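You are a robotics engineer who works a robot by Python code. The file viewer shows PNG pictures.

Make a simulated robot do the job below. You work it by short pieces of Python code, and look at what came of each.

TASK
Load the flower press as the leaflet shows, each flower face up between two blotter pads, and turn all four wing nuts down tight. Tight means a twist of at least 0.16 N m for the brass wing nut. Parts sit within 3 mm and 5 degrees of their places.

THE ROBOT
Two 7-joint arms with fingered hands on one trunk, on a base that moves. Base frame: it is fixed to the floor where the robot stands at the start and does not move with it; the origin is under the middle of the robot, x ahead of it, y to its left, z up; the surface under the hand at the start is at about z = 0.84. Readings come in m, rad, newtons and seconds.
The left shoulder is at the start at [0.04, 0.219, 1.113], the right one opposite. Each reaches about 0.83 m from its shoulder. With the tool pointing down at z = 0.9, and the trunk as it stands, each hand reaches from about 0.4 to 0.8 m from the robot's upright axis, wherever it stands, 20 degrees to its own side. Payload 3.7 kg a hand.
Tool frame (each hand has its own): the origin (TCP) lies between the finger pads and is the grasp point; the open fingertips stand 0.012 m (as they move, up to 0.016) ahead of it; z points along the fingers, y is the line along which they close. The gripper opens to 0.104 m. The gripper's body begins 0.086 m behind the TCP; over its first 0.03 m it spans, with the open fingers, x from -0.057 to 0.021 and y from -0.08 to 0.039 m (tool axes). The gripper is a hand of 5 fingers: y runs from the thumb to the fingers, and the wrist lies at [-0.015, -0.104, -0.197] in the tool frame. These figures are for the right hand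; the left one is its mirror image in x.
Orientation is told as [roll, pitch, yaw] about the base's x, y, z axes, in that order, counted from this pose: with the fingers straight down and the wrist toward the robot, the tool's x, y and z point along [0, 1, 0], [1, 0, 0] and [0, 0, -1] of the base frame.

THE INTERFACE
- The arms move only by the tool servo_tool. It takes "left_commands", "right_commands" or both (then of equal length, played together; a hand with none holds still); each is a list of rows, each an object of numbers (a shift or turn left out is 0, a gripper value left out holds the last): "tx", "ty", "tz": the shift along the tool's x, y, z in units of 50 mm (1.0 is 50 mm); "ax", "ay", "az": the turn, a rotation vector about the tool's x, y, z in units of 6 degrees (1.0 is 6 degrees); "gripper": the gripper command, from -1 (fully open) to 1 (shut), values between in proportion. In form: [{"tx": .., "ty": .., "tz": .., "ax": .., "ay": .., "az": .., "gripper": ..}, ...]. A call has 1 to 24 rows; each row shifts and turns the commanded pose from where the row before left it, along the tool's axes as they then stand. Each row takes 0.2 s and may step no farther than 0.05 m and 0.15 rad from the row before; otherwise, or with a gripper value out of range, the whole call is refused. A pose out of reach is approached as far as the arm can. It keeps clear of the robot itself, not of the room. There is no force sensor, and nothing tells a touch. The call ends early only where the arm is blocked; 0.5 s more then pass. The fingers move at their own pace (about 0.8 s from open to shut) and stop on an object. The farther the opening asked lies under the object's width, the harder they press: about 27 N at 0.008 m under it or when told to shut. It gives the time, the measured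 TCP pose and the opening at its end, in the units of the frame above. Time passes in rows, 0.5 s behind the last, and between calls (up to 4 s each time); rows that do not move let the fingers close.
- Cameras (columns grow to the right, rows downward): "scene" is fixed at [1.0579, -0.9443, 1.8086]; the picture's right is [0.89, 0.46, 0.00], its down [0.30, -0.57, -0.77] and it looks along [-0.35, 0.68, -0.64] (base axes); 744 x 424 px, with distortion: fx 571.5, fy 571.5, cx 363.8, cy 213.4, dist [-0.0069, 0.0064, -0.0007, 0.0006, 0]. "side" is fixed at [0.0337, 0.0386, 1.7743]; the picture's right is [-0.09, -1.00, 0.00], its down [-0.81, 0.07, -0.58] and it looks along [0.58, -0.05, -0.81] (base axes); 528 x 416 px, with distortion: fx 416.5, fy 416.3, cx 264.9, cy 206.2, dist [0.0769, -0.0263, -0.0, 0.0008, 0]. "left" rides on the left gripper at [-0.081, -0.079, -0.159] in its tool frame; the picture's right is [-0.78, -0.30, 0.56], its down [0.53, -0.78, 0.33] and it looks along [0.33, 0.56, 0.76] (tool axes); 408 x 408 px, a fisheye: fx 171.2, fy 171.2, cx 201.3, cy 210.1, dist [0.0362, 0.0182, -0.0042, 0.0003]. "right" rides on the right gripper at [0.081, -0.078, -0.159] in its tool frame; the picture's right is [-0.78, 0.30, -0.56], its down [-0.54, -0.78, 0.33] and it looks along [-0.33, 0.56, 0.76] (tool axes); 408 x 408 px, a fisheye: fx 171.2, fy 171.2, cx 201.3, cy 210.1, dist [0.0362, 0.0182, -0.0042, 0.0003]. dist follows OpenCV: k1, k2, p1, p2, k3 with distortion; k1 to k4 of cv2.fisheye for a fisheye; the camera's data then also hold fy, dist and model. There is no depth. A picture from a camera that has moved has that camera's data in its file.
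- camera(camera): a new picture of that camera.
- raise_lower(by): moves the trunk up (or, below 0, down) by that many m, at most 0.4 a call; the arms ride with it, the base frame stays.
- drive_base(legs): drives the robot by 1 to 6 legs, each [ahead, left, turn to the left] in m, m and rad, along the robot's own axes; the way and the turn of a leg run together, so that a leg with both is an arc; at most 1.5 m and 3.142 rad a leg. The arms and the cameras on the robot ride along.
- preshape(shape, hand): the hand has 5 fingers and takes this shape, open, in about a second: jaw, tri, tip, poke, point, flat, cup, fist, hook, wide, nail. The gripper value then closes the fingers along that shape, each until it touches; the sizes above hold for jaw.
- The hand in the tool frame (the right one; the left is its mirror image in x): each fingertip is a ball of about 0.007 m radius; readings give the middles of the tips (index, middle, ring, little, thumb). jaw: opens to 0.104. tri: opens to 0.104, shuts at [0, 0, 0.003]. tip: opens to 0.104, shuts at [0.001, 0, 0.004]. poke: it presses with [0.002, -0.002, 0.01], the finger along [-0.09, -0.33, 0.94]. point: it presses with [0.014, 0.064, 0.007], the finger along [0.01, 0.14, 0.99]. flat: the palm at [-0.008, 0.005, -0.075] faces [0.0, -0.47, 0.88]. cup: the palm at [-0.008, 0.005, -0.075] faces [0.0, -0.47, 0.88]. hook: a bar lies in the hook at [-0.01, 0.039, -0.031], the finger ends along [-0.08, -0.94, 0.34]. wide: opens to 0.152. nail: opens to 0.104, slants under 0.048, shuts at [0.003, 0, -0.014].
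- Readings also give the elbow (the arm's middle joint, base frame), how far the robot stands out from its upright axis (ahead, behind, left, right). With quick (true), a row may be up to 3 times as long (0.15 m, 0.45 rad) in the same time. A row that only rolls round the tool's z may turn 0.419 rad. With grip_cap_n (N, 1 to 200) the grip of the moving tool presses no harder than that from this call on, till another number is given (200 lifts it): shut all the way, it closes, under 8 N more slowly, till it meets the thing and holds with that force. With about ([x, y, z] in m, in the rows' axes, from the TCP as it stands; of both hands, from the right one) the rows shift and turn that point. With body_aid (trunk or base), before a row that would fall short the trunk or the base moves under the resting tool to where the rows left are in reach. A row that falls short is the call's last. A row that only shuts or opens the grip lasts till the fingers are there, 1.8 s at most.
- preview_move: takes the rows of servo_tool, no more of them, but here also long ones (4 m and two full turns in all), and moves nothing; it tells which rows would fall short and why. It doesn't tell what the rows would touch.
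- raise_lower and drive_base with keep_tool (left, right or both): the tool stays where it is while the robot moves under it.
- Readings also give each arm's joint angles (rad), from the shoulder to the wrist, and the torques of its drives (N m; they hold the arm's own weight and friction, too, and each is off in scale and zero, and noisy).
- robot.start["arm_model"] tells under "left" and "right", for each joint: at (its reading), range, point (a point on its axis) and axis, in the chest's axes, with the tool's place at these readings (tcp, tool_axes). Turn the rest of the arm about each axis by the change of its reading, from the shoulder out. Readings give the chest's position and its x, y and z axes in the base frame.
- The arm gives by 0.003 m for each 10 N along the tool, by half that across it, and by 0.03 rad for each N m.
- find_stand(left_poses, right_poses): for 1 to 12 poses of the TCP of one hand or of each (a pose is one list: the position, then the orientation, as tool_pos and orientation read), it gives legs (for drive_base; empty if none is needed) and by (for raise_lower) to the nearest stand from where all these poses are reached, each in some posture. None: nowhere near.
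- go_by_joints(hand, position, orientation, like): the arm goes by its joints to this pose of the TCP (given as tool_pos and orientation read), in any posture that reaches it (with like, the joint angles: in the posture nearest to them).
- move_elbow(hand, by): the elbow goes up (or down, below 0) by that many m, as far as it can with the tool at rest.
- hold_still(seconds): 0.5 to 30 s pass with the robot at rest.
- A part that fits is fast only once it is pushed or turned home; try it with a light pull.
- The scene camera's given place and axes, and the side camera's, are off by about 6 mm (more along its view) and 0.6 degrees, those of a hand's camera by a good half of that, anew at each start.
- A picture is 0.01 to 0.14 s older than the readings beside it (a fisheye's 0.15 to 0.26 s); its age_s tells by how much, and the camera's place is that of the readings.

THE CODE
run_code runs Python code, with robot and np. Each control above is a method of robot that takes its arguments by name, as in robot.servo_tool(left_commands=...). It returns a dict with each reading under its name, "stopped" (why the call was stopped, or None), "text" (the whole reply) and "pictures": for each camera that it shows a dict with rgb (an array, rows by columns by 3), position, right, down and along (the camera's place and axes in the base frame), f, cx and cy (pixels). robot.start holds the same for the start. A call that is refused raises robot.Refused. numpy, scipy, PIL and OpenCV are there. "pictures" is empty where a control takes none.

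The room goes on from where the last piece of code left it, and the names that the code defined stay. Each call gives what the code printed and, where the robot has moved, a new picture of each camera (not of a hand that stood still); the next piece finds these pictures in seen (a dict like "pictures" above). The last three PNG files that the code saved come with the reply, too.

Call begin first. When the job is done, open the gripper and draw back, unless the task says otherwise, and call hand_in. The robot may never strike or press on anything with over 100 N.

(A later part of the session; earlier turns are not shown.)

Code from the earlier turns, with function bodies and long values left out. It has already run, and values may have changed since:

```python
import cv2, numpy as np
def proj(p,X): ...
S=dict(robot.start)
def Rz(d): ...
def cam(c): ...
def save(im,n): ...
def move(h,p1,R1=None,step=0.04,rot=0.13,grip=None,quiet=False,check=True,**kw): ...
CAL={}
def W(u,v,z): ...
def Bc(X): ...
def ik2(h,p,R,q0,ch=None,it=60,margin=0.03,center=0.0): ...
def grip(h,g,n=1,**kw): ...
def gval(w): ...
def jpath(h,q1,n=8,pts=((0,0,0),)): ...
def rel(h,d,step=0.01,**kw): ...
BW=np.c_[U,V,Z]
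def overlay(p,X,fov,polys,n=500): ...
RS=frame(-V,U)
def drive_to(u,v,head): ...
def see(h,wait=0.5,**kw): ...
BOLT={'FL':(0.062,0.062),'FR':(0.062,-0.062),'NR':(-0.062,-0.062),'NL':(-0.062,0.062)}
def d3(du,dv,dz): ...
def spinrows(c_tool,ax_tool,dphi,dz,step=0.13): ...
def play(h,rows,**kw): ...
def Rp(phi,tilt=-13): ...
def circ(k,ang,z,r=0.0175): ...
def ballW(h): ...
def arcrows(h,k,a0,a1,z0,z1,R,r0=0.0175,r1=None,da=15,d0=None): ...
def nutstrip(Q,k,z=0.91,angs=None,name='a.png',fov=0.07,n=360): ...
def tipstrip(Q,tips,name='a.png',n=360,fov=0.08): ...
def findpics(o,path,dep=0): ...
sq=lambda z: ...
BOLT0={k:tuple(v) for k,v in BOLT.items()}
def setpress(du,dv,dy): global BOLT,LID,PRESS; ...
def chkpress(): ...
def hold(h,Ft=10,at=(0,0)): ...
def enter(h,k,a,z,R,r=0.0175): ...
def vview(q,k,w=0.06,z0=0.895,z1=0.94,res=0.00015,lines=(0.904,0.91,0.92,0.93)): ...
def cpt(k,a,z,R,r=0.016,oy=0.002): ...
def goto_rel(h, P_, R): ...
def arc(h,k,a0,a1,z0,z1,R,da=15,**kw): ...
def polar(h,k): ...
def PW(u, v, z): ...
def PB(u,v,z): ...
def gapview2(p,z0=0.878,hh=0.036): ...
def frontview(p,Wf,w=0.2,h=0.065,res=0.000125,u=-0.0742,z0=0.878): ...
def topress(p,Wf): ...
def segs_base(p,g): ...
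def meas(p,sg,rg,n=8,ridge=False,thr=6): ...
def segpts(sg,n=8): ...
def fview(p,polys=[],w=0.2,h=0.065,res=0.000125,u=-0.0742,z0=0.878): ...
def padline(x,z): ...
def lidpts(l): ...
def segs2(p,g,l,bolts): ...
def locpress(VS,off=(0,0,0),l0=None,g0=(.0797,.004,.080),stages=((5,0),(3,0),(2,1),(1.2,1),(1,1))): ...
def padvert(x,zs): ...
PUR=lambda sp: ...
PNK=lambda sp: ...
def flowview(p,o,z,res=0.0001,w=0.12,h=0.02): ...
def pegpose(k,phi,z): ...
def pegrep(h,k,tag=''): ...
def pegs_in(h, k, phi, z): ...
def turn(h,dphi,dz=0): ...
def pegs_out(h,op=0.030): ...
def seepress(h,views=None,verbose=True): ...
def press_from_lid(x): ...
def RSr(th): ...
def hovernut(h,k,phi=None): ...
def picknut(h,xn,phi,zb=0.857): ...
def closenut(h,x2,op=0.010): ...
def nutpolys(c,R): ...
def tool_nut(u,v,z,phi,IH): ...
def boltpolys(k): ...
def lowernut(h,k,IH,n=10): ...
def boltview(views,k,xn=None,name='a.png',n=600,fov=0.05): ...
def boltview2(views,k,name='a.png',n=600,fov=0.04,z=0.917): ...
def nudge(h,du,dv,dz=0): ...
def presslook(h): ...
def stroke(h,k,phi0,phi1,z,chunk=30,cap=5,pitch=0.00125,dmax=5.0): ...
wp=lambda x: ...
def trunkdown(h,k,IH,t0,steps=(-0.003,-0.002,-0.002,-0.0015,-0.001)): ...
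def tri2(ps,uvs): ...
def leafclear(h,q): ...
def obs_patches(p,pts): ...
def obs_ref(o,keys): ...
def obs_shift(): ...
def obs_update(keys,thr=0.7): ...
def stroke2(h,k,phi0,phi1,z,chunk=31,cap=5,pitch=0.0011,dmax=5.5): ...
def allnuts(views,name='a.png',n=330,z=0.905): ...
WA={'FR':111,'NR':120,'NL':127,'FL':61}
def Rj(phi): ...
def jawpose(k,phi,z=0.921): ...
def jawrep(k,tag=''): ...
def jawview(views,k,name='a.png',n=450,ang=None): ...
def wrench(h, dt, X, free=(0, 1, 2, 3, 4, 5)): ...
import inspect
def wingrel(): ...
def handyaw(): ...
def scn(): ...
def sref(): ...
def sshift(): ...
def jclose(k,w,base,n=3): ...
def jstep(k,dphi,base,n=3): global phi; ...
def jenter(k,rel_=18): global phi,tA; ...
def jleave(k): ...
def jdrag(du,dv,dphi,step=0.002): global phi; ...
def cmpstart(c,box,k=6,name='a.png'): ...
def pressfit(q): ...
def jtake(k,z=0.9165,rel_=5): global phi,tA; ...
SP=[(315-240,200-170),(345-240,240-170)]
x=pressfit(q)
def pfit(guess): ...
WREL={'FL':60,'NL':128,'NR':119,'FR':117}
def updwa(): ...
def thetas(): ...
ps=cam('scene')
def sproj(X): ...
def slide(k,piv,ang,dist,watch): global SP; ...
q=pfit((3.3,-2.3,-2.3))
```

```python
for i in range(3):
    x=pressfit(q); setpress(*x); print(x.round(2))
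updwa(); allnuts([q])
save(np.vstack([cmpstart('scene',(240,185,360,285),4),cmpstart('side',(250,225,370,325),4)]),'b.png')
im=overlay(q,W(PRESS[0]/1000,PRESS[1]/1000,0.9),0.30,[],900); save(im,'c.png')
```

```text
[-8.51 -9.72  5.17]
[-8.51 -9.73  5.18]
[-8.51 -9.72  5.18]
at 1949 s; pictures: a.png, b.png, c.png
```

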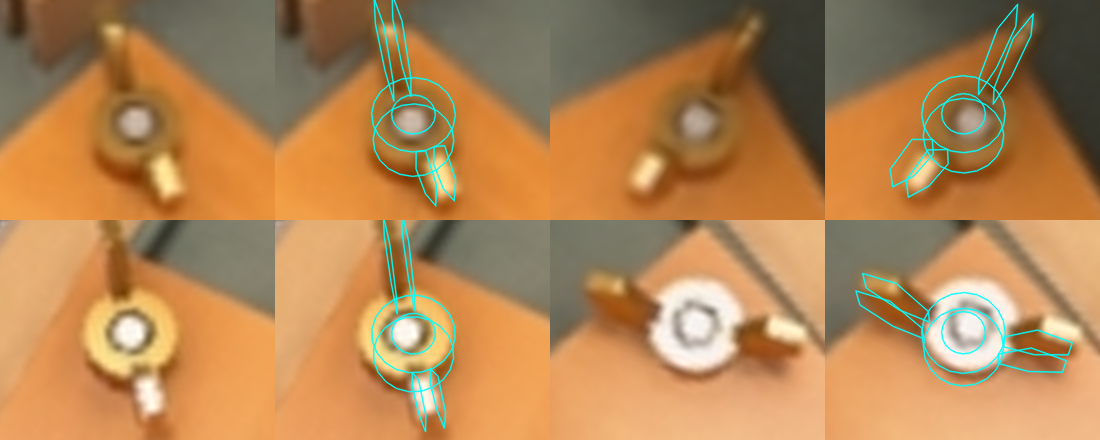

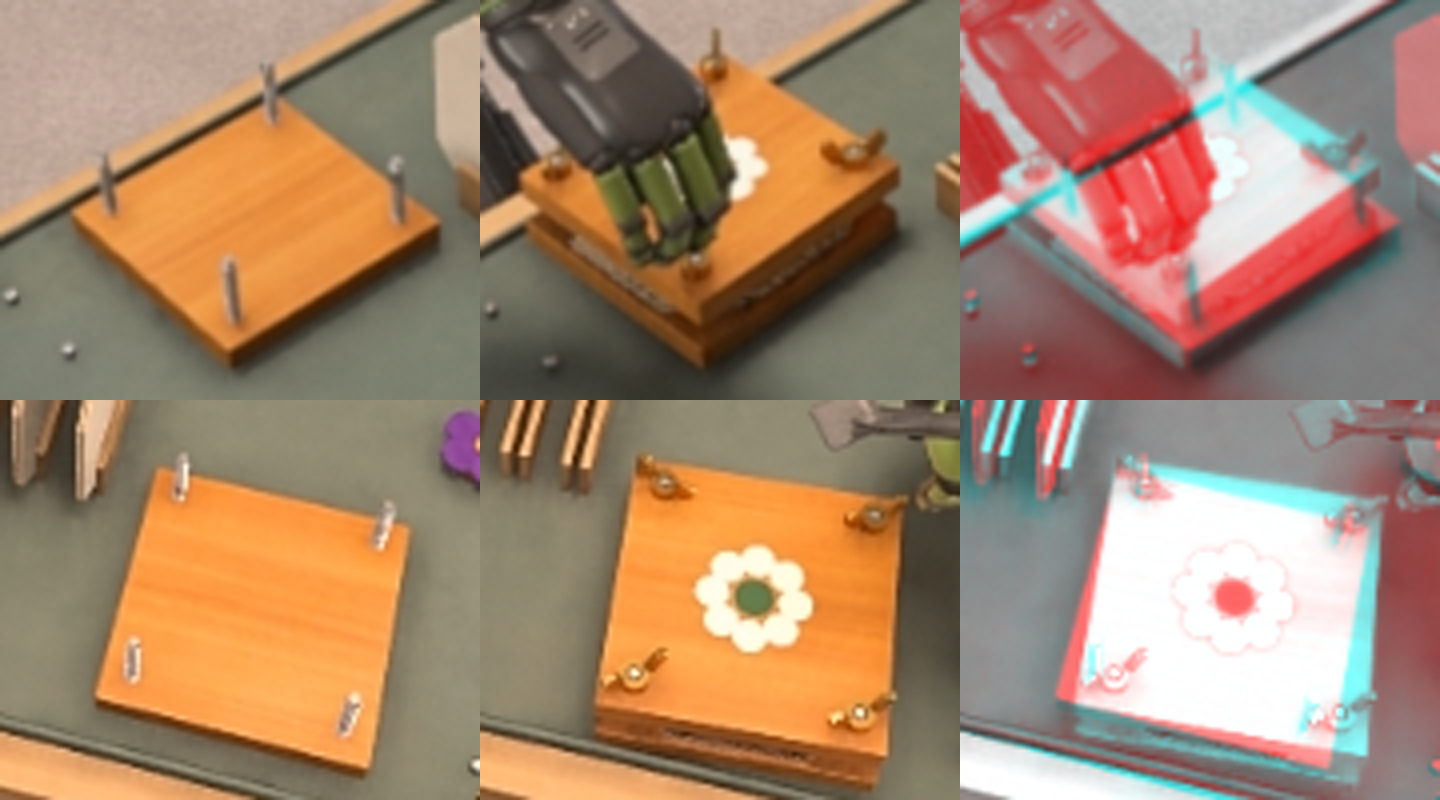

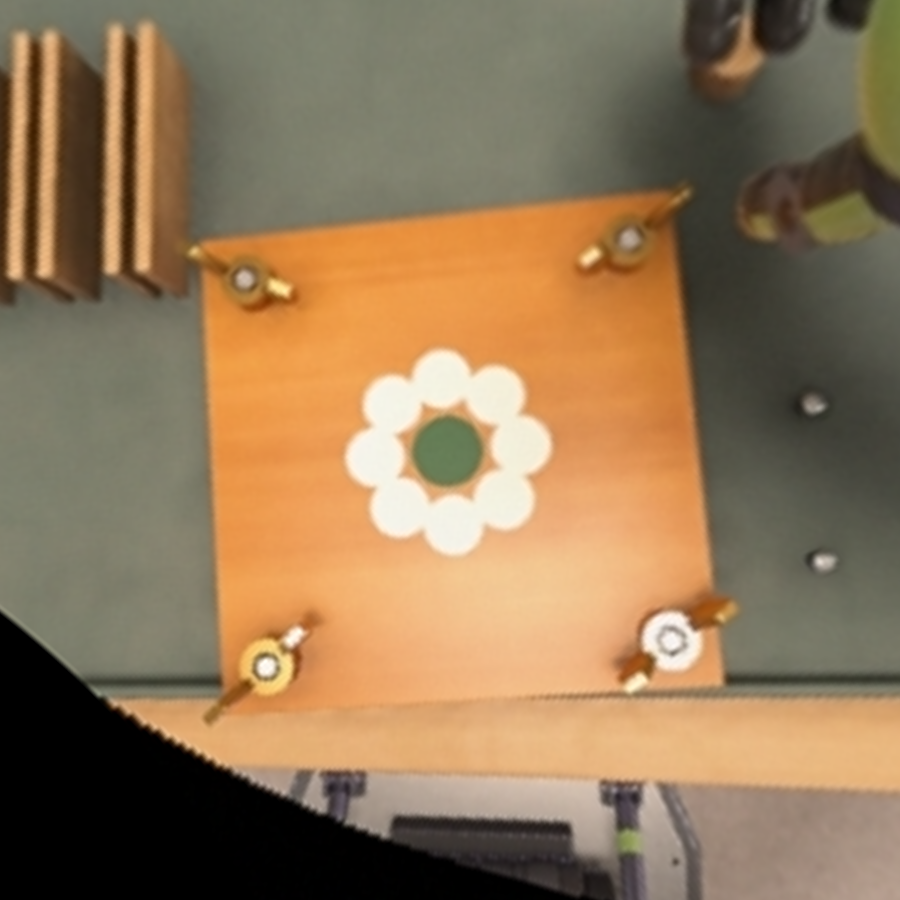

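```python
from scipy import ndimage as ndi
def samp(q,U,V,z):
    X=W(0,0,z)[None]+np.outer(U.ravel(),BW[:,0])+np.outer(V.ravel(),BW[:,1]); uv=proj(q,X).astype(np.float32)
    return cv2.remap(q['rgb'].astype(np.float32),uv[:,0].reshape(U.shape),uv[:,1].reshape(U.shape),cv2.INTER_CUBIC)
def lidoff(q,keys=('FL','FR','NL','NR'),verbose=True):
    g=np.arange(-90,91)*1e-4; U,V=np.meshgrid(g,g,indexing='ij'); r=np.hypot(U,V)[45:-45,45:-45]*1000
    K=(r<2.0)/(r<2.0).sum()-((r>3.0)&(r<4.0))/((r>3.0)&(r<4.0)).sum(); B={}
    for k in keys:
        im=samp(q,U+BOLT[k][0],V+BOLT[k][1],0.9155)[...,2]; c=cv2.filter2D(im,-1,K.astype(np.float32))[45:-45,45:-45]; i,j=np.unravel_index(c.argmax(),c.shape)
        B[k]=np.array(BOLT[k])+[g[45+i],g[45+j]]
    A0=np.array([BOLT0[k] for k in keys]); A1=np.array([B[k] for k in keys]); a=(A0-A0.mean(0))@[1,1j]; b=(A1-A1.mean(0))@[1,1j]; s=(b*a.conj()).sum()/(abs(a)**2).sum(); th=np.angle(s)
    c0=(A1.mean(0)@[1,1j])-s*(A0.mean(0)@[1,1j])
    g=np.arange(-70,71)*2.5e-4; U,V=np.meshgrid(g,g,indexing='ij'); im=samp(q,U+c0.real,V+c0.imag,0.904); red=im[...,0]
    lo=np.median(red[np.hypot(U,V)<0.007]); hi=np.median(red[(np.hypot(U,V)>0.0125)&(np.hypot(U,V)<0.0135)]); m=(red<(lo+hi)/2)&(np.hypot(U,V)<0.015)
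    e=complex(U[m].mean(),V[m].mean())*np.exp(-1j*th)*1000
    if verbose: print('bolts: centre (%.1f,%.1f) yaw %.2f scale %.3f resid %.1f | lid rel (%.1f,%.1f)'%(c0.real*1000,c0.imag*1000,np.degrees(th),abs(s),np.abs(b-s*a).max()*1000,e.real,e.imag))
    return np.array([c0.real*1000,c0.imag*1000,np.degrees(th)]),np.array([e.real,e.imag])
print(lidoff(q))
```

```text
bolts: centre (-8.7,-10.9) yaw 5.93 scale 0.993 resid 3.2 | lid rel (-0.2,1.9)
(array([ -8.66  , -10.9484,   5.9286]), array([-0.2186,  1.8803]))
at 1949 s; pictures: none, as the robot has not moved
```

```python
print(lidoff(q,('FL','FR','NL')))
import linecache
ks=[k for k in linecache.cache if str(k).startswith('code')]
hit=[k for k in ks if any(('fview(' in l or 'locpress(' in l or 'RS,' in l or '@RS' in l) for l in linecache.cache[k][2])]
print(hit)
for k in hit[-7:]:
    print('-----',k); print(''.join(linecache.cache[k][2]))
```

```text
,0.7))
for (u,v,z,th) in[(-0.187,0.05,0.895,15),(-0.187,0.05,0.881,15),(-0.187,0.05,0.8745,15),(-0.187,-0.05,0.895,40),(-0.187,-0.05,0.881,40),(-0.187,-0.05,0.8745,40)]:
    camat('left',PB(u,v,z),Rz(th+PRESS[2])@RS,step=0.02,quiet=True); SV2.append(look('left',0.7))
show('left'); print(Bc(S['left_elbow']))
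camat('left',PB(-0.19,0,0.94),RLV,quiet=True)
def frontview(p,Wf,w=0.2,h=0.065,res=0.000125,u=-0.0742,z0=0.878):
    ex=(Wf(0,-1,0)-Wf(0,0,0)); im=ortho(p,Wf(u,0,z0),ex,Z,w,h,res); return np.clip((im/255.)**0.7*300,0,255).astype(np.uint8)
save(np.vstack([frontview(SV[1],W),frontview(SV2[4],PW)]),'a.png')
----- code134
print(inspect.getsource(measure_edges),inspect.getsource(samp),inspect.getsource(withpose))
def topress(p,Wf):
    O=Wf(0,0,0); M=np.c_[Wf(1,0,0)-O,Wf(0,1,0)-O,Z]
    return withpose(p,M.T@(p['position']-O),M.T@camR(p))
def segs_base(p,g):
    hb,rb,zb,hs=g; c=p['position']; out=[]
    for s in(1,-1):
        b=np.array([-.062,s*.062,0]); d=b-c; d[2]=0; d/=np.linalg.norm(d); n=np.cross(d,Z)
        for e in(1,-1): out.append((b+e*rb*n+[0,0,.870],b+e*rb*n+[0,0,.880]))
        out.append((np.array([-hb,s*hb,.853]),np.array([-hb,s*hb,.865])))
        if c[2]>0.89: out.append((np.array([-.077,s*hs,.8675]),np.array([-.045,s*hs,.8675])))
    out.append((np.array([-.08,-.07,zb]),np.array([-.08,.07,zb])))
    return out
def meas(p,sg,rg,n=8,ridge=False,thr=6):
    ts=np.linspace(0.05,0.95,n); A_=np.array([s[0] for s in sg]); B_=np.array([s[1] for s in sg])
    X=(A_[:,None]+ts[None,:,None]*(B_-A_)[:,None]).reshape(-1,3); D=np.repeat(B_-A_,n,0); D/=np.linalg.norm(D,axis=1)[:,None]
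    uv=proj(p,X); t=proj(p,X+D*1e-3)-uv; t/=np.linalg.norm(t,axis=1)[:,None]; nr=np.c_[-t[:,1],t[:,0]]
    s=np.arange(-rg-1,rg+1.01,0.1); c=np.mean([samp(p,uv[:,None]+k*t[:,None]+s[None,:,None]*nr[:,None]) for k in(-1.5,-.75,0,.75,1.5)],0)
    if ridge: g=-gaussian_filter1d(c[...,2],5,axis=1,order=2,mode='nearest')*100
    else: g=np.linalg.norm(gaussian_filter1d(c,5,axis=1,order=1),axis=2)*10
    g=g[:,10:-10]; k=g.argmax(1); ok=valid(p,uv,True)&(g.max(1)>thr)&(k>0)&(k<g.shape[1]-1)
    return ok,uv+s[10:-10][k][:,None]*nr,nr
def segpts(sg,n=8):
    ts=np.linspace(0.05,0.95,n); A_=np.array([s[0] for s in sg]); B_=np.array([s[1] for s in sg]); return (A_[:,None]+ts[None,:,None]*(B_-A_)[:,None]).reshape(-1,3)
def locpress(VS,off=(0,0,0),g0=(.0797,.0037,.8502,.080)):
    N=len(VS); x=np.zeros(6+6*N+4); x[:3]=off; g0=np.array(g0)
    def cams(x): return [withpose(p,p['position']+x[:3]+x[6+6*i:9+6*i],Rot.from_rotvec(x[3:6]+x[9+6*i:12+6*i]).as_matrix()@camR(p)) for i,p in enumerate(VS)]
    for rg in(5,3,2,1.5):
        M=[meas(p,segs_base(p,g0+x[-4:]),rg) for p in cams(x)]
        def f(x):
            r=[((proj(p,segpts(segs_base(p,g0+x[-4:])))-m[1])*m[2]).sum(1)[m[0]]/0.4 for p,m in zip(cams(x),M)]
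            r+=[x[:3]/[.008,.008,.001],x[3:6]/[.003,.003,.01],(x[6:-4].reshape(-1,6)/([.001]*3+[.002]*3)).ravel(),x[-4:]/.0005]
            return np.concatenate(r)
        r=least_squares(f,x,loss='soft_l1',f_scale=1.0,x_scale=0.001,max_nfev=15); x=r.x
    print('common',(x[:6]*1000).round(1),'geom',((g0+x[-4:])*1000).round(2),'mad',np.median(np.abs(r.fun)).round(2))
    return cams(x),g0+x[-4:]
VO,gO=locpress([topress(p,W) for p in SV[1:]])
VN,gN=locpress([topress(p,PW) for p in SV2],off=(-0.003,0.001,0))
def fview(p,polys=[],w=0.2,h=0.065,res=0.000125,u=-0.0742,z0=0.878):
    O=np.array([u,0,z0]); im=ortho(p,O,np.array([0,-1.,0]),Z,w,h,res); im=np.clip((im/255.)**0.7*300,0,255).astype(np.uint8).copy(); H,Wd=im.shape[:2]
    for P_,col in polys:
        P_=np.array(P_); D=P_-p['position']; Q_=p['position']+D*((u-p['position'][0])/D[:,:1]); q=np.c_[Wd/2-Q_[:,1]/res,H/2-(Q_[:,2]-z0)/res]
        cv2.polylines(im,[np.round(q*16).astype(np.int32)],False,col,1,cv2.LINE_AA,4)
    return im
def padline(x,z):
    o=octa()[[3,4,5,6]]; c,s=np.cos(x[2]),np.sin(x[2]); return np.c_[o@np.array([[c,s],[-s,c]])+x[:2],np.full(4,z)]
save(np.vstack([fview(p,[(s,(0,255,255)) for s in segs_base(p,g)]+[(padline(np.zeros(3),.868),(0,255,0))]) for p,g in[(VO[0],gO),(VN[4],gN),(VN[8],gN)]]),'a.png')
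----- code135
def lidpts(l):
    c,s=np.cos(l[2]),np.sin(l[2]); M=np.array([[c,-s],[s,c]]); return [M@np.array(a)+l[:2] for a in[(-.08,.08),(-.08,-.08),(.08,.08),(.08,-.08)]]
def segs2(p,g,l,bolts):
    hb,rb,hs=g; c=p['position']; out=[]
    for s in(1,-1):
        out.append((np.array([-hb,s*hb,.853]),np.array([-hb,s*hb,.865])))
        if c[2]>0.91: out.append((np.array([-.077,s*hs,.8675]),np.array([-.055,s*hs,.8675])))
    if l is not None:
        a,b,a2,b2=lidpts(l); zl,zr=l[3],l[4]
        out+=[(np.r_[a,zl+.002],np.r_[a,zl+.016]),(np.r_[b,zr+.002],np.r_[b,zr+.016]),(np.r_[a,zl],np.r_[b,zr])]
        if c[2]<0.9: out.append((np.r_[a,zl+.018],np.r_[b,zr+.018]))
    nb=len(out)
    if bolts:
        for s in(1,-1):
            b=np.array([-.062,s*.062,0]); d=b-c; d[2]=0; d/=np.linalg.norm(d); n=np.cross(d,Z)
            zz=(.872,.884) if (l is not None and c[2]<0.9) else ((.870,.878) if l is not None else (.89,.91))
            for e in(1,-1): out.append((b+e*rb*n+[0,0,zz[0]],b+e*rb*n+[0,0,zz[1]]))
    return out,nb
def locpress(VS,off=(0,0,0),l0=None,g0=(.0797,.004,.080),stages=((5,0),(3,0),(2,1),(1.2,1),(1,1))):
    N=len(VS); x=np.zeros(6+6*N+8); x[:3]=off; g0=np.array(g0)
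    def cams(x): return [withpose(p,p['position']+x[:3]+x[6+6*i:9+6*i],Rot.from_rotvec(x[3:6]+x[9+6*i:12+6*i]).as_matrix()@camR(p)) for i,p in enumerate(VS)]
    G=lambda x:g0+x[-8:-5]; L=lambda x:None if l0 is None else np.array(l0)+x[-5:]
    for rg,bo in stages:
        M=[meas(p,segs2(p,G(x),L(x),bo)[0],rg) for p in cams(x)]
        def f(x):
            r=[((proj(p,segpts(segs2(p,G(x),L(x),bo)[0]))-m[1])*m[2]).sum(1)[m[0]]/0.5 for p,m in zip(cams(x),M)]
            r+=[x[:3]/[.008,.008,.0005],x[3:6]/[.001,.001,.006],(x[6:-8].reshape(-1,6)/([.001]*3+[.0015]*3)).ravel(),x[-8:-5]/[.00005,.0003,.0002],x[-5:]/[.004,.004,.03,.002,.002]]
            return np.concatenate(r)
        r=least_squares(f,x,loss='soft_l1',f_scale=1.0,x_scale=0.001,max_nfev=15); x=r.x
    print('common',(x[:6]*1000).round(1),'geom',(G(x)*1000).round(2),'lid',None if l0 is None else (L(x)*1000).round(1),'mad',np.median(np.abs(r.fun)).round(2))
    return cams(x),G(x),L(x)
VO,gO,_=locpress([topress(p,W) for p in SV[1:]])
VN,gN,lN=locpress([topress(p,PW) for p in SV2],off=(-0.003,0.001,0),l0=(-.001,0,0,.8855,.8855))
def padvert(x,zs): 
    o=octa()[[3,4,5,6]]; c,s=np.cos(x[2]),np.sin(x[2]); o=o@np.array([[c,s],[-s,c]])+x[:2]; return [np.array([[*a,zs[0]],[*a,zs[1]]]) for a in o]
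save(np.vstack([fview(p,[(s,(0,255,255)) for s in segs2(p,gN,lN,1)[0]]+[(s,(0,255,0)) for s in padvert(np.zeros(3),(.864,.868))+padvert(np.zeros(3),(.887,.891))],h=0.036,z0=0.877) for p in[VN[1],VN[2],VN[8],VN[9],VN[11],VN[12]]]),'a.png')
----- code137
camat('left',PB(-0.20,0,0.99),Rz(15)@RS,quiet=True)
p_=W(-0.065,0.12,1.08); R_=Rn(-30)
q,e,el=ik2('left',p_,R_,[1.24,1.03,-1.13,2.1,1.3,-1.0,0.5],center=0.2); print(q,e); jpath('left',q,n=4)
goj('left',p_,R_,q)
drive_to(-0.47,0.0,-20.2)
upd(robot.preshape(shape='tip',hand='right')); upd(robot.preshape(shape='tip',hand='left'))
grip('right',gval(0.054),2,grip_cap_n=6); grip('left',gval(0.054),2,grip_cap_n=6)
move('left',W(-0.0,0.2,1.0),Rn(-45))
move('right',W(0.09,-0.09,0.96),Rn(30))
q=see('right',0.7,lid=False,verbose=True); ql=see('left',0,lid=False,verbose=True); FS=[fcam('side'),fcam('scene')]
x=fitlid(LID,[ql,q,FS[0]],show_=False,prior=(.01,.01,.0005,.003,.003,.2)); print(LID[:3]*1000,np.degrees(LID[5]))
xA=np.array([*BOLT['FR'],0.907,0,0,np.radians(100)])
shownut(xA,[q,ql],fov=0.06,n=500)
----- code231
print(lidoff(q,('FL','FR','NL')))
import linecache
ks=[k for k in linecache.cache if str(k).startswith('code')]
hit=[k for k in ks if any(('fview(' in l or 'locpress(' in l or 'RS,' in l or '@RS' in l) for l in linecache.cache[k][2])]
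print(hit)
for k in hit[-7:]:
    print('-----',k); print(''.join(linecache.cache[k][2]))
at 1949 s; pictures: none, as the robot has not moved
```

```python
print(lidoff(q,('FL','FR','NL'))); print(hit)
samp_top=samp
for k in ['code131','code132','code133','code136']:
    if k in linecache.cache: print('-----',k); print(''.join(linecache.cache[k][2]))
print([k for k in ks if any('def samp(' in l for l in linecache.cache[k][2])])
```

```text
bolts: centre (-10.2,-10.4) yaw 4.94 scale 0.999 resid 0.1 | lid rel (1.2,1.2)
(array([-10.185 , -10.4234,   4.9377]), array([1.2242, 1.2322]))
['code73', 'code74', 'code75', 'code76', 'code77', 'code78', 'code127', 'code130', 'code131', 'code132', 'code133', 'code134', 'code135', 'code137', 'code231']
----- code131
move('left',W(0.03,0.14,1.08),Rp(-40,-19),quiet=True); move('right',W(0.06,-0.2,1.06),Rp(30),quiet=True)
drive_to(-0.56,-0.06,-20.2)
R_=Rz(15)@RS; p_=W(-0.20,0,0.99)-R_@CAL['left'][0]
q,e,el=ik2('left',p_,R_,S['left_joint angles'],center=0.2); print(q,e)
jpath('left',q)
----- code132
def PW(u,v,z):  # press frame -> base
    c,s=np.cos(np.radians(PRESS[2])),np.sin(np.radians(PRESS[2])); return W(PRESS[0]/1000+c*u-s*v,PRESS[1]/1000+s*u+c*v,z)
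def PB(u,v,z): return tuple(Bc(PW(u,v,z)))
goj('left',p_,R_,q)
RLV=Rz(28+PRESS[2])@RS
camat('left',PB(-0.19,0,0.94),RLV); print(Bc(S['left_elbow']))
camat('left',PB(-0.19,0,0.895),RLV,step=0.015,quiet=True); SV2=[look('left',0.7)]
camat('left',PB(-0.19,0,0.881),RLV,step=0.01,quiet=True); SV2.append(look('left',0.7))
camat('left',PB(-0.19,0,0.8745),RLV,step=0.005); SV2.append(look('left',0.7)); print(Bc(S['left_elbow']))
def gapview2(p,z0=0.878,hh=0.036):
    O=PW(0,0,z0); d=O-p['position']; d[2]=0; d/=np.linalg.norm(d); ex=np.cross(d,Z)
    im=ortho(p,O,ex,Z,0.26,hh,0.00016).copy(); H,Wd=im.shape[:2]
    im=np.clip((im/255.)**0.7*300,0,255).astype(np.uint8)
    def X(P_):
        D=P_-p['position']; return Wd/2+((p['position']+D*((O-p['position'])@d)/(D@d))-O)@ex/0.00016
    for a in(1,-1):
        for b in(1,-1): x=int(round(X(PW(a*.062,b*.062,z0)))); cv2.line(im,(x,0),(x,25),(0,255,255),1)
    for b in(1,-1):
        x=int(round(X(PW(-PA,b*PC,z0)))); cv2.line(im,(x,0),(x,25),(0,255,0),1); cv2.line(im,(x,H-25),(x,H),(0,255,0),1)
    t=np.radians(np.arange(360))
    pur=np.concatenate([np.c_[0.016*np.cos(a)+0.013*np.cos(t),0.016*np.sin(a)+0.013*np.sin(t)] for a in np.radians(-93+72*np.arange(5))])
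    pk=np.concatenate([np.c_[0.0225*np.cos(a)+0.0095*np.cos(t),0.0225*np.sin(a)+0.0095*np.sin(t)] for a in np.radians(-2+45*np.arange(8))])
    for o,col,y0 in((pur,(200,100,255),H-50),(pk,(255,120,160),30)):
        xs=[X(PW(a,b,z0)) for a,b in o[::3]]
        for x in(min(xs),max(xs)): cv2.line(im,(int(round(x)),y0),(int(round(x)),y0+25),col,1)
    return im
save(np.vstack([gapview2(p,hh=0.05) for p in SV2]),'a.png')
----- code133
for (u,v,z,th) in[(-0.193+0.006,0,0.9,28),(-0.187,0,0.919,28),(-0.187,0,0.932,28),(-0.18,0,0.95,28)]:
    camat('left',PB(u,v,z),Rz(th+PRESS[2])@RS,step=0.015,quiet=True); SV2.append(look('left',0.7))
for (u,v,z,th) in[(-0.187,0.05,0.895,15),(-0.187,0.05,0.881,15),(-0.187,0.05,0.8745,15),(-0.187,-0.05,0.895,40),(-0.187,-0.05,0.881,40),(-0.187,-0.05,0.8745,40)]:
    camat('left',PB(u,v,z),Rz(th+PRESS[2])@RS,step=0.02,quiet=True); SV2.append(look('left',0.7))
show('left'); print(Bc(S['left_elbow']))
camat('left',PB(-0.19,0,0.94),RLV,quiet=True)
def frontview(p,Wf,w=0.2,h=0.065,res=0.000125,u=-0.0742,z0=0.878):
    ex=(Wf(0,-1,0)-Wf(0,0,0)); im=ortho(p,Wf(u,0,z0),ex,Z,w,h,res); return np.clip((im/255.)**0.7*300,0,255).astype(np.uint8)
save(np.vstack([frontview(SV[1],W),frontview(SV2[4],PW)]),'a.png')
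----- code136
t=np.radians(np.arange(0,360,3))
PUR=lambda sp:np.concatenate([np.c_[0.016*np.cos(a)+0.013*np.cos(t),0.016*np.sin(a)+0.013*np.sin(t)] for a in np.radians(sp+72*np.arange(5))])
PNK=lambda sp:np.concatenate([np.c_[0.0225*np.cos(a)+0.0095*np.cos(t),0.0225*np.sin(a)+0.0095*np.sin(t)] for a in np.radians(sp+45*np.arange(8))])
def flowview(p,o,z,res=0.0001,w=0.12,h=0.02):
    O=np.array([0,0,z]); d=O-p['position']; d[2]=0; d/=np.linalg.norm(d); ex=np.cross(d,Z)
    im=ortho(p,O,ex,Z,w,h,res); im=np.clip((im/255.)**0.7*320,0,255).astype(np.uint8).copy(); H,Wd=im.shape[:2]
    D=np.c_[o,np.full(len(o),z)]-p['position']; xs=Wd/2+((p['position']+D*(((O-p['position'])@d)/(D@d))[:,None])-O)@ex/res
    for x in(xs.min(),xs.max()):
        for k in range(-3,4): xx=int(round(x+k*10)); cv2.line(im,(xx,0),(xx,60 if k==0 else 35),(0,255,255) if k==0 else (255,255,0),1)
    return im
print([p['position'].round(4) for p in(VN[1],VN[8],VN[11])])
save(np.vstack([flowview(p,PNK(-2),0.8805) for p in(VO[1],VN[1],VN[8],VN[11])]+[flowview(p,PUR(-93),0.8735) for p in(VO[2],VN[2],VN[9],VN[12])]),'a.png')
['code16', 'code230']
at 1949 s; pictures: none, as the robot has not moved
```

```python
src=''.join(linecache.cache['code16'][2]); i=src.index('def samp('); import re
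j=re.search(r'\n\S',src[i+5:]).start()+i+6; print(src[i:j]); exec(src[i:j],globals())
exec(inspect.getsource(lidoff).replace('samp(','samp_top('),globals())
P_,e_=lidoff(q,('FL','FR','NL')); setpress(*P_); updwa(); thetas()
q=jtake('NL',z=0.9175); jawview([q],'NL')
```

```text
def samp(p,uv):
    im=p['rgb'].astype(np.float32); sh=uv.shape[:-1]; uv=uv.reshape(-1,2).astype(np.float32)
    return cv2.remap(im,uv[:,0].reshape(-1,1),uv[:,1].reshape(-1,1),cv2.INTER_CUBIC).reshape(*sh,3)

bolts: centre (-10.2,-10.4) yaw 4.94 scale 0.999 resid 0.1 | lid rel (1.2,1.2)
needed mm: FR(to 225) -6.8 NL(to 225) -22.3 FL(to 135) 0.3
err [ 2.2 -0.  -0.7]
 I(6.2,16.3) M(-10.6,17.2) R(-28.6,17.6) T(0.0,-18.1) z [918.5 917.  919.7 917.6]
at 1959 s; pictures: scene, right, side, a.png
```

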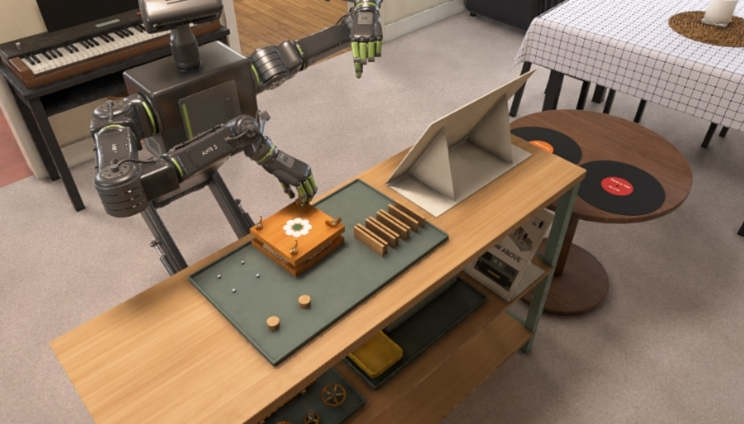

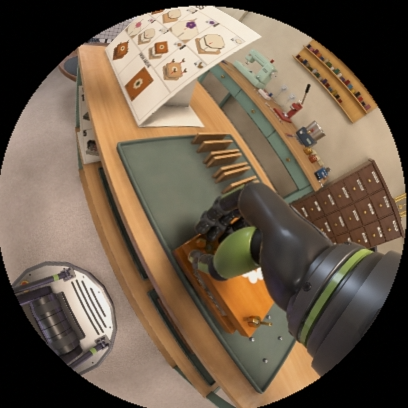

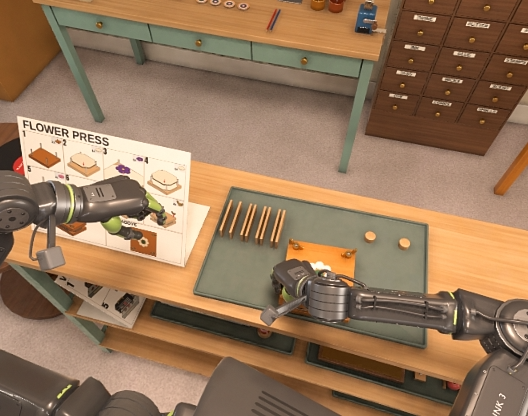

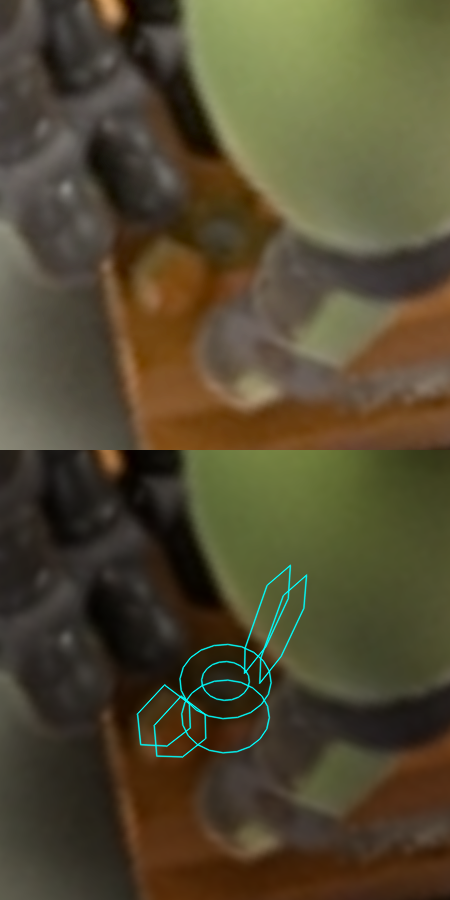

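```python
nudge('right',1.5,0,0)
grip('right',gval(0.009),2,grip_cap_n=15); jawrep('NL')
SP=[(298-240,262-170)]; sref()
jdrag(7.1,7.1,-2.5,step=0.0012); jdrag(7.1,7.1,-3,step=0.0012)
grip('right',gval(0.028),2); rel('right',d3(0,0,50),step=0.015)
def overview(guess):
    move('right',W(0.075,-0.085,0.975),Rj(10),quiet=True)
    q=pfit(guess); P_,e_=lidoff(q,('FL','FR','NL')); setpress(*P_); updwa(); thetas(); return q
q=overview((-4,-4,-0.5)); allnuts([q])
```

```text
I(5.9,5.9) M(-11.4,12.5) R(-27.5,9.4) T(0.5,-8.1) z [919.1 915.6 918.1 918.9]
 I(6.4,10.9) M(-10.9,12.1) R(-27.0,12.9) T(-0.3,-12.2) z [916.9 915.4 919.1 917.5]
[-72.2  51.6 917.1] [ 2.34  2.41 -0.14 -0.09] [-0.7 -0.2]
 I(6.4,10.9) M(-10.9,12.1) R(-27.0,12.9) T(-0.3,-12.2) z [917.7 916.1 919.8 918.1]
[-64.6  60.  917.8] [ 1.48  0.95  1.66 -0.05] [-1.7  0.4]
press [-3.8 -4.4  0. ] {'FL': [58.2, 57.6], 'FR': [58.3, -66.4], 'NR': [-65.7, -66.5], 'NL': [-65.8, 57.5]}
bolts: centre (-4.8,-4.3) yaw -0.76 scale 0.999 resid 0.1 | lid rel (0.6,0.6)
needed mm: FR(to 225) -7.9 NL(to 225) -4.9 FL(to 135) -0.7
at 1972 s; pictures: scene, right, side, a.png
```

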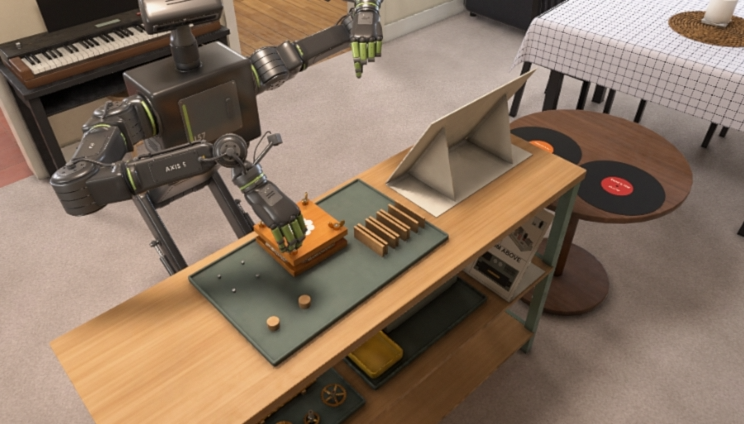

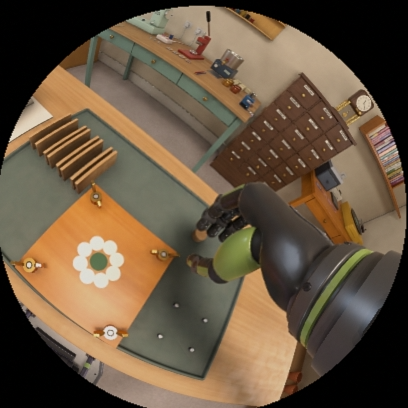

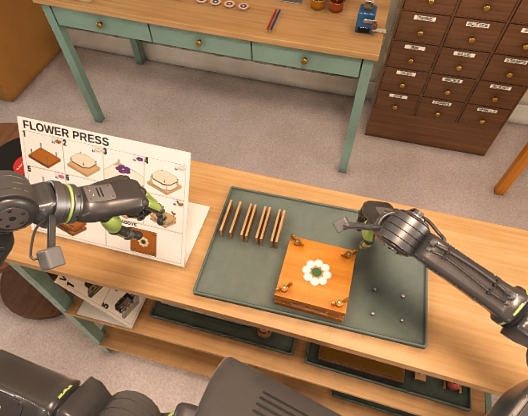

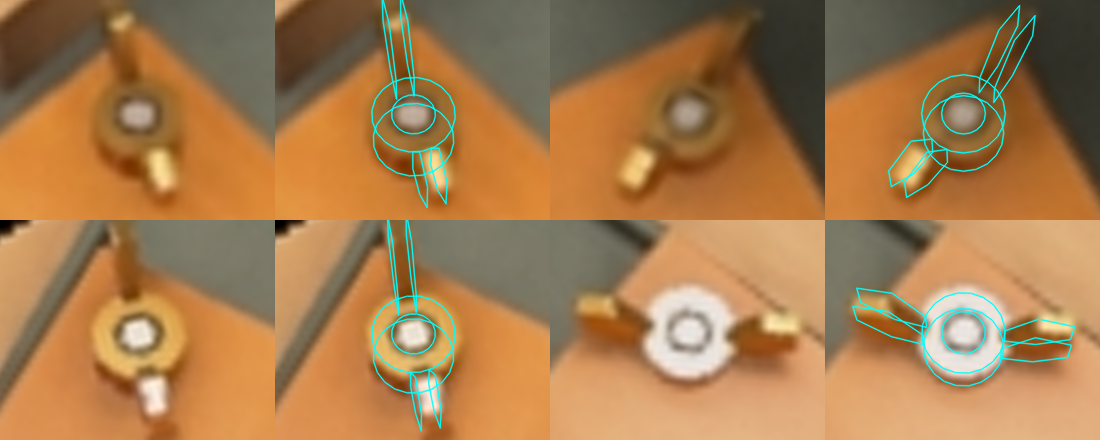

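```python
q=jtake('FR',z=0.9175)
print(lidoff(q,('FL','NL','NR')))
grip('right',gval(0.009),2,grip_cap_n=15); jawrep('FR')
SP=[(305-240,200-170)]; sref()
jdrag(6.4,6.4,2,step=0.0012)
q=pfit((-2,-1.5,1.5)); P_,e_=lidoff(q,('FL','NL','NR')); setpress(*P_); thetas(); allnuts([q])
```

```text
err [-0.5  0.2 -0.6]
 I(6.4,16.2) M(-11.2,16.1) R(-27.0,18.2) T(0.5,-17.8) z [917.8 916.1 919.9 918.1]
bolts: centre (-4.3,-4.7) yaw -0.78 scale 1.001 resid 0.2 | lid rel (0.7,0.7)
(array([-4.3142, -4.7288, -0.7793]), array([0.7026, 0.6865]))
 I(4.8,6.2) M(-11.6,12.8) R(-27.3,10.4) T(-0.4,-9.4) z [918.8 914.9 917.6 917.5]
 I(6.6,10.3) M(-10.5,9.7) R(-27.1,7.4) T(-0.9,-12.6) z [917.4 915.5 917.4 915.7]
[ 61.8 -62.1 916.4] [ 2.26  2.28 -1.03 -0.04] [ 0.7 -1.7]
press [-1.9 -4.1  0.8] {'FL': [59.2, 58.8], 'FR': [61.0, -65.2], 'NR': [-63.0, -67.0], 'NL': [-64.8, 57.0]}
bolts: centre (-2.7,-4.0) yaw 0.53 scale 0.993 resid 0.2 | lid rel (0.4,0.5)
needed mm: FR(to 225) -3.0 NL(to 225) -6.4 FL(to 135) 1.8
at 1985 s; pictures: scene, right, side, a.png
```

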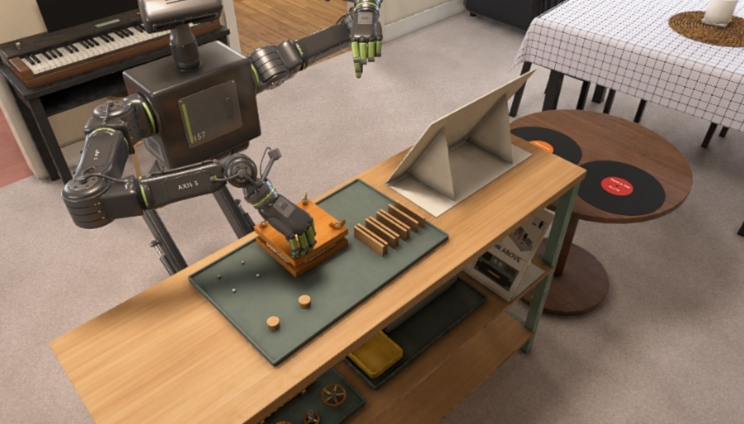

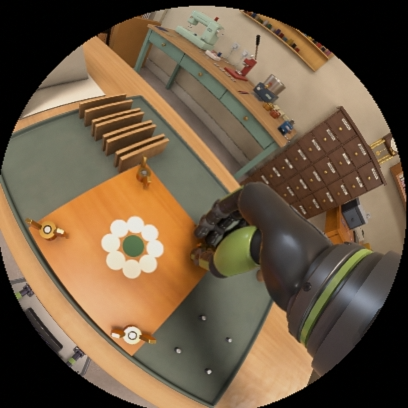

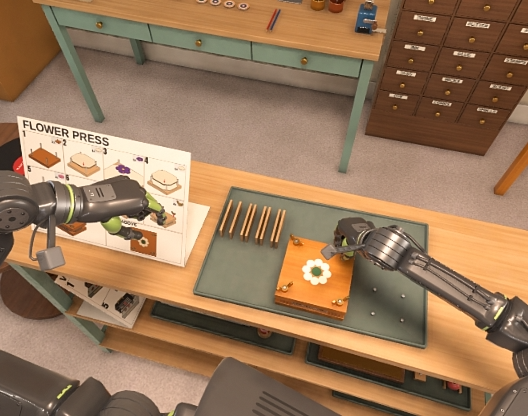

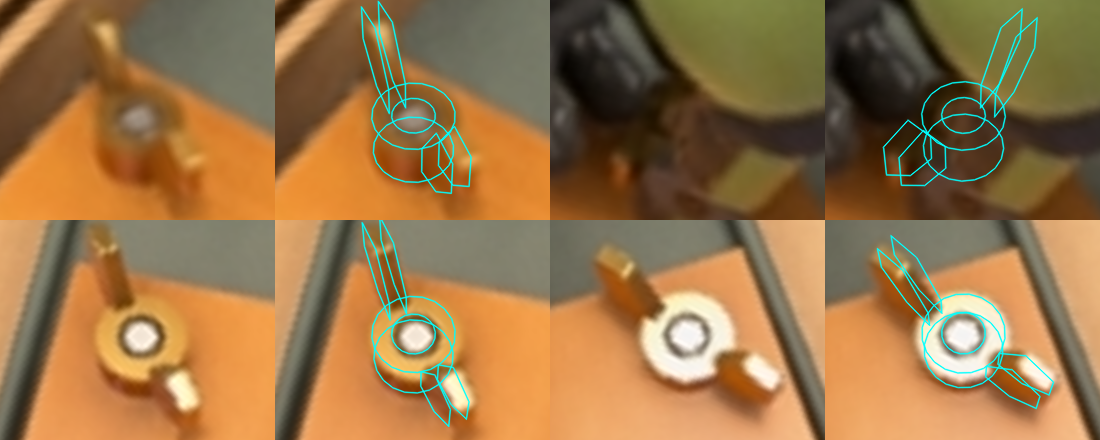

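```python
jdrag(1.8,2.6,1,step=0.0012)
grip('right',gval(0.028),2)
q=pfit((-1.6,-3,1.5)); P_,e_=lidoff(q,('FL','NL','NR')); setpress(*P_); updwa(); thetas()
rel('right',d3(0,0,50),step=0.015)
q=jtake('NL',z=0.9175)
grip('right',gval(0.009),2,grip_cap_n=15); jawrep('NL')
jdrag(5.5,6.3,-2,step=0.0012)
grip('right',gval(0.028),2); rel('right',d3(0,0,50),step=0.015)
q=overview((0,-0.5,0)); allnuts([q])
```

```text
I(6.7,11.4) M(-11.0,10.9) R(-26.9,12.0) T(-0.4,-11.7) z [916.2 914.9 917.8 915.7]
[ 62.5 -60.1 916.1] [ 2.51  3.2   0.36 -0.08] [ 0.9 -2. ]
press [-0.3 -2.7  1.7] {'FL': [59.8, 61.1], 'FR': [63.5, -62.8], 'NR': [-60.4, -66.5], 'NL': [-64.1, 57.4]}
bolts: centre (-0.7,-2.5) yaw 1.85 scale 0.997 resid 0.1 | lid rel (0.1,0.5)
needed mm: FR(to 225) 1.9 NL(to 225) -6.3 FL(to 135) 2.5
err [-1.2 -0.3  0.2]
 I(6.3,17.8) M(-11.2,16.8) R(-26.7,17.3) T(0.2,-17.7) z [916.9 916.6 918.7 916.7]
 I(5.6,5.1) M(-10.9,12.7) R(-28.2,9.4) T(-0.4,-9.9) z [917.4 914.4 917.8 916.8]
 I(5.8,10.6) M(-10.8,12.3) R(-28.0,11.2) T(0.4,-11.0) z [916.7 915.8 918.6 917.6]
[-61.2  63.9 917.3] [ 2.63  2.9  -0.48 -0.08] [-3.3  1.8]
press [ 0.7 -0.9  0.3] {'FL': [62.4, 61.4], 'FR': [63.0, -62.6], 'NR': [-61.0, -63.2], 'NL': [-61.6, 60.8]}
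bolts: centre (0.3,-0.3) yaw -0.43 scale 0.994 resid 0.1 | lid rel (0.1,0.1)
needed mm: FR(to 225) -0.2 NL(to 225) 0.2 FL(to 135) 0.9
at 2007 s; pictures: scene, right, side, a.png
```

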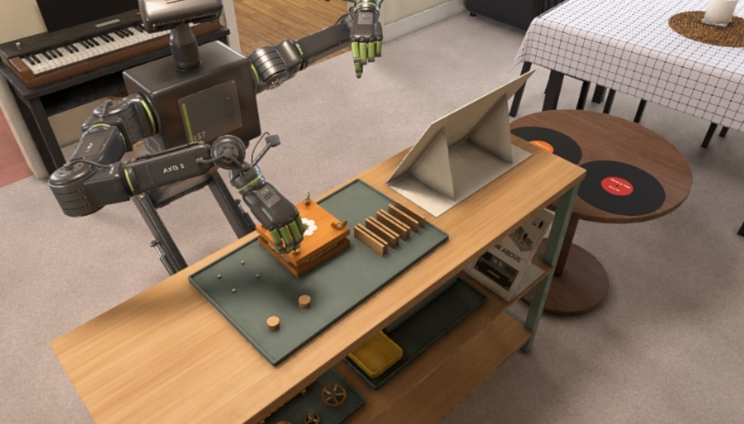

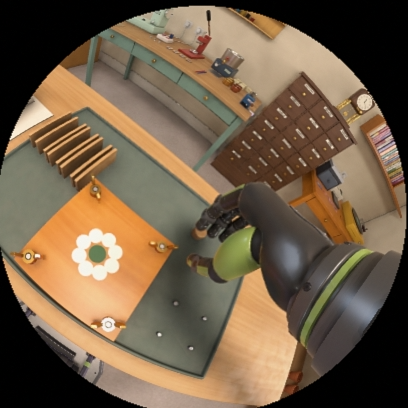

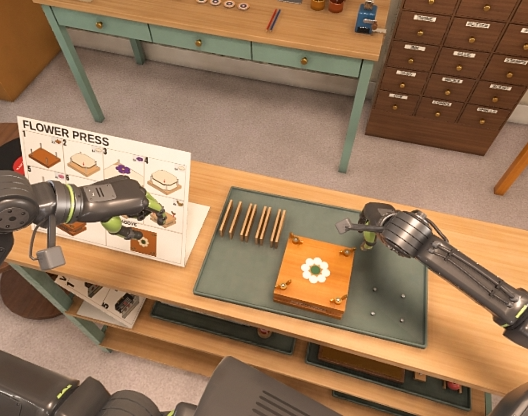

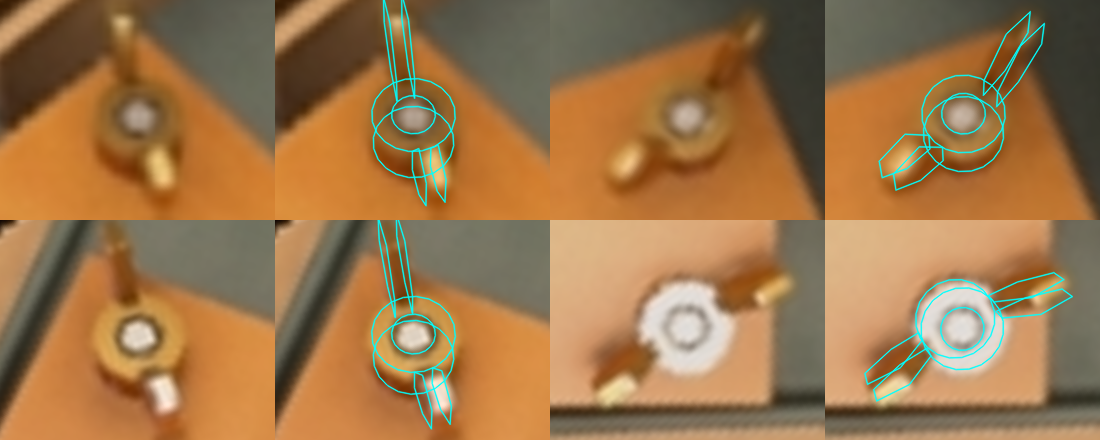

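```python
move('right',W(0.06,-0.2,1.06),Rp(30),quiet=True); move('left',W(0.0,0.16,1.12),Rp(-40,-19))
drive_to(-0.56,-0.06,-20.2)
R_=Rz(15)@RS; p_=W(-0.20,0,0.99)-R_@CAL['left'][0]
qq,e,el=ik2('left',p_,R_,S['left_joint angles'],center=0.2); print(qq,e)
jpath('left',qq)
for (u,v,z,th) in [(-0.19,0,0.8745,28),(-0.187,0.05,0.8745,15),(-0.187,-0.05,0.8745,40)]:
    R1=Rz(th)@RS; p1=W(u,v,z)-R1@CAL['left'][0]
    print('tcp',Bc(p1).round(3),'tips',[Bc(p1+R1@np.array(t)).round(3).tolist() for t in S['left_fingertips']],'wrist',Bc(p1+R1@[0.015,-0.104,-0.197]).round(3))
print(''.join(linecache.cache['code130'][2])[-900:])
```

```text
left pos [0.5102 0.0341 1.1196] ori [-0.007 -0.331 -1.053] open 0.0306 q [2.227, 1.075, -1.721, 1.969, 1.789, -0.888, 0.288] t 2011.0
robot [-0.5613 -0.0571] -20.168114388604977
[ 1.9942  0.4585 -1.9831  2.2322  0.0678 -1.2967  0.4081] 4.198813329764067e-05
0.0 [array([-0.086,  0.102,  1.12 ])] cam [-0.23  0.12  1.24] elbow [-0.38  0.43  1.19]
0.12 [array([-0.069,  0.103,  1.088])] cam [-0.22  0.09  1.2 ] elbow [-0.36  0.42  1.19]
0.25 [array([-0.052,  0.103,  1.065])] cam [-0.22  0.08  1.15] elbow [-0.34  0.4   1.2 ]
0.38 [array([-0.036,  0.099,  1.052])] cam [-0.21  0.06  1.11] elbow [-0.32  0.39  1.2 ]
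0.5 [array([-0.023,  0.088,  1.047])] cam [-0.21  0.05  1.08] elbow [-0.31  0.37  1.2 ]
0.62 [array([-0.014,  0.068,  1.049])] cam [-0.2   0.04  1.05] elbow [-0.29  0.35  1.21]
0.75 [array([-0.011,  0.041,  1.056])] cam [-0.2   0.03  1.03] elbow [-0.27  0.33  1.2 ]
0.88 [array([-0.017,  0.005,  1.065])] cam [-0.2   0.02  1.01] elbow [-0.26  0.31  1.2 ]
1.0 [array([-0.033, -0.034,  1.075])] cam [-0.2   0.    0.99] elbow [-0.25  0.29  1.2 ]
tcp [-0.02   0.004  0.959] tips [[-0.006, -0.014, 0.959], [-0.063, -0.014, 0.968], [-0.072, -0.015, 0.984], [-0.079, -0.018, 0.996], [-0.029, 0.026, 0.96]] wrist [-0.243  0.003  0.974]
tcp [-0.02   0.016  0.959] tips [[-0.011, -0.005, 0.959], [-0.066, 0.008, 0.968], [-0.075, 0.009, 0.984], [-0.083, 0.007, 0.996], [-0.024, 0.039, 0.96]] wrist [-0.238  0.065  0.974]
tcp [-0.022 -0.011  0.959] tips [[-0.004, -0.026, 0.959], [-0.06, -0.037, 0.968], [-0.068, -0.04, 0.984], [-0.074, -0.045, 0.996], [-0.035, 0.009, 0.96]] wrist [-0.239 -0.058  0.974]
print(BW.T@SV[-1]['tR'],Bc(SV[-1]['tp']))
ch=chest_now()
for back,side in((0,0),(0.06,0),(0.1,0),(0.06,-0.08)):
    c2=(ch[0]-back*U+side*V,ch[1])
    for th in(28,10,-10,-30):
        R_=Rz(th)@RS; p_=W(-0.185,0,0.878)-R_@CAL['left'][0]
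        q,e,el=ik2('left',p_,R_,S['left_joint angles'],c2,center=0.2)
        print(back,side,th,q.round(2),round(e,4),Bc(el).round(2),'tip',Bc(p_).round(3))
at 2013 s; pictures: scene, right, left, side
```

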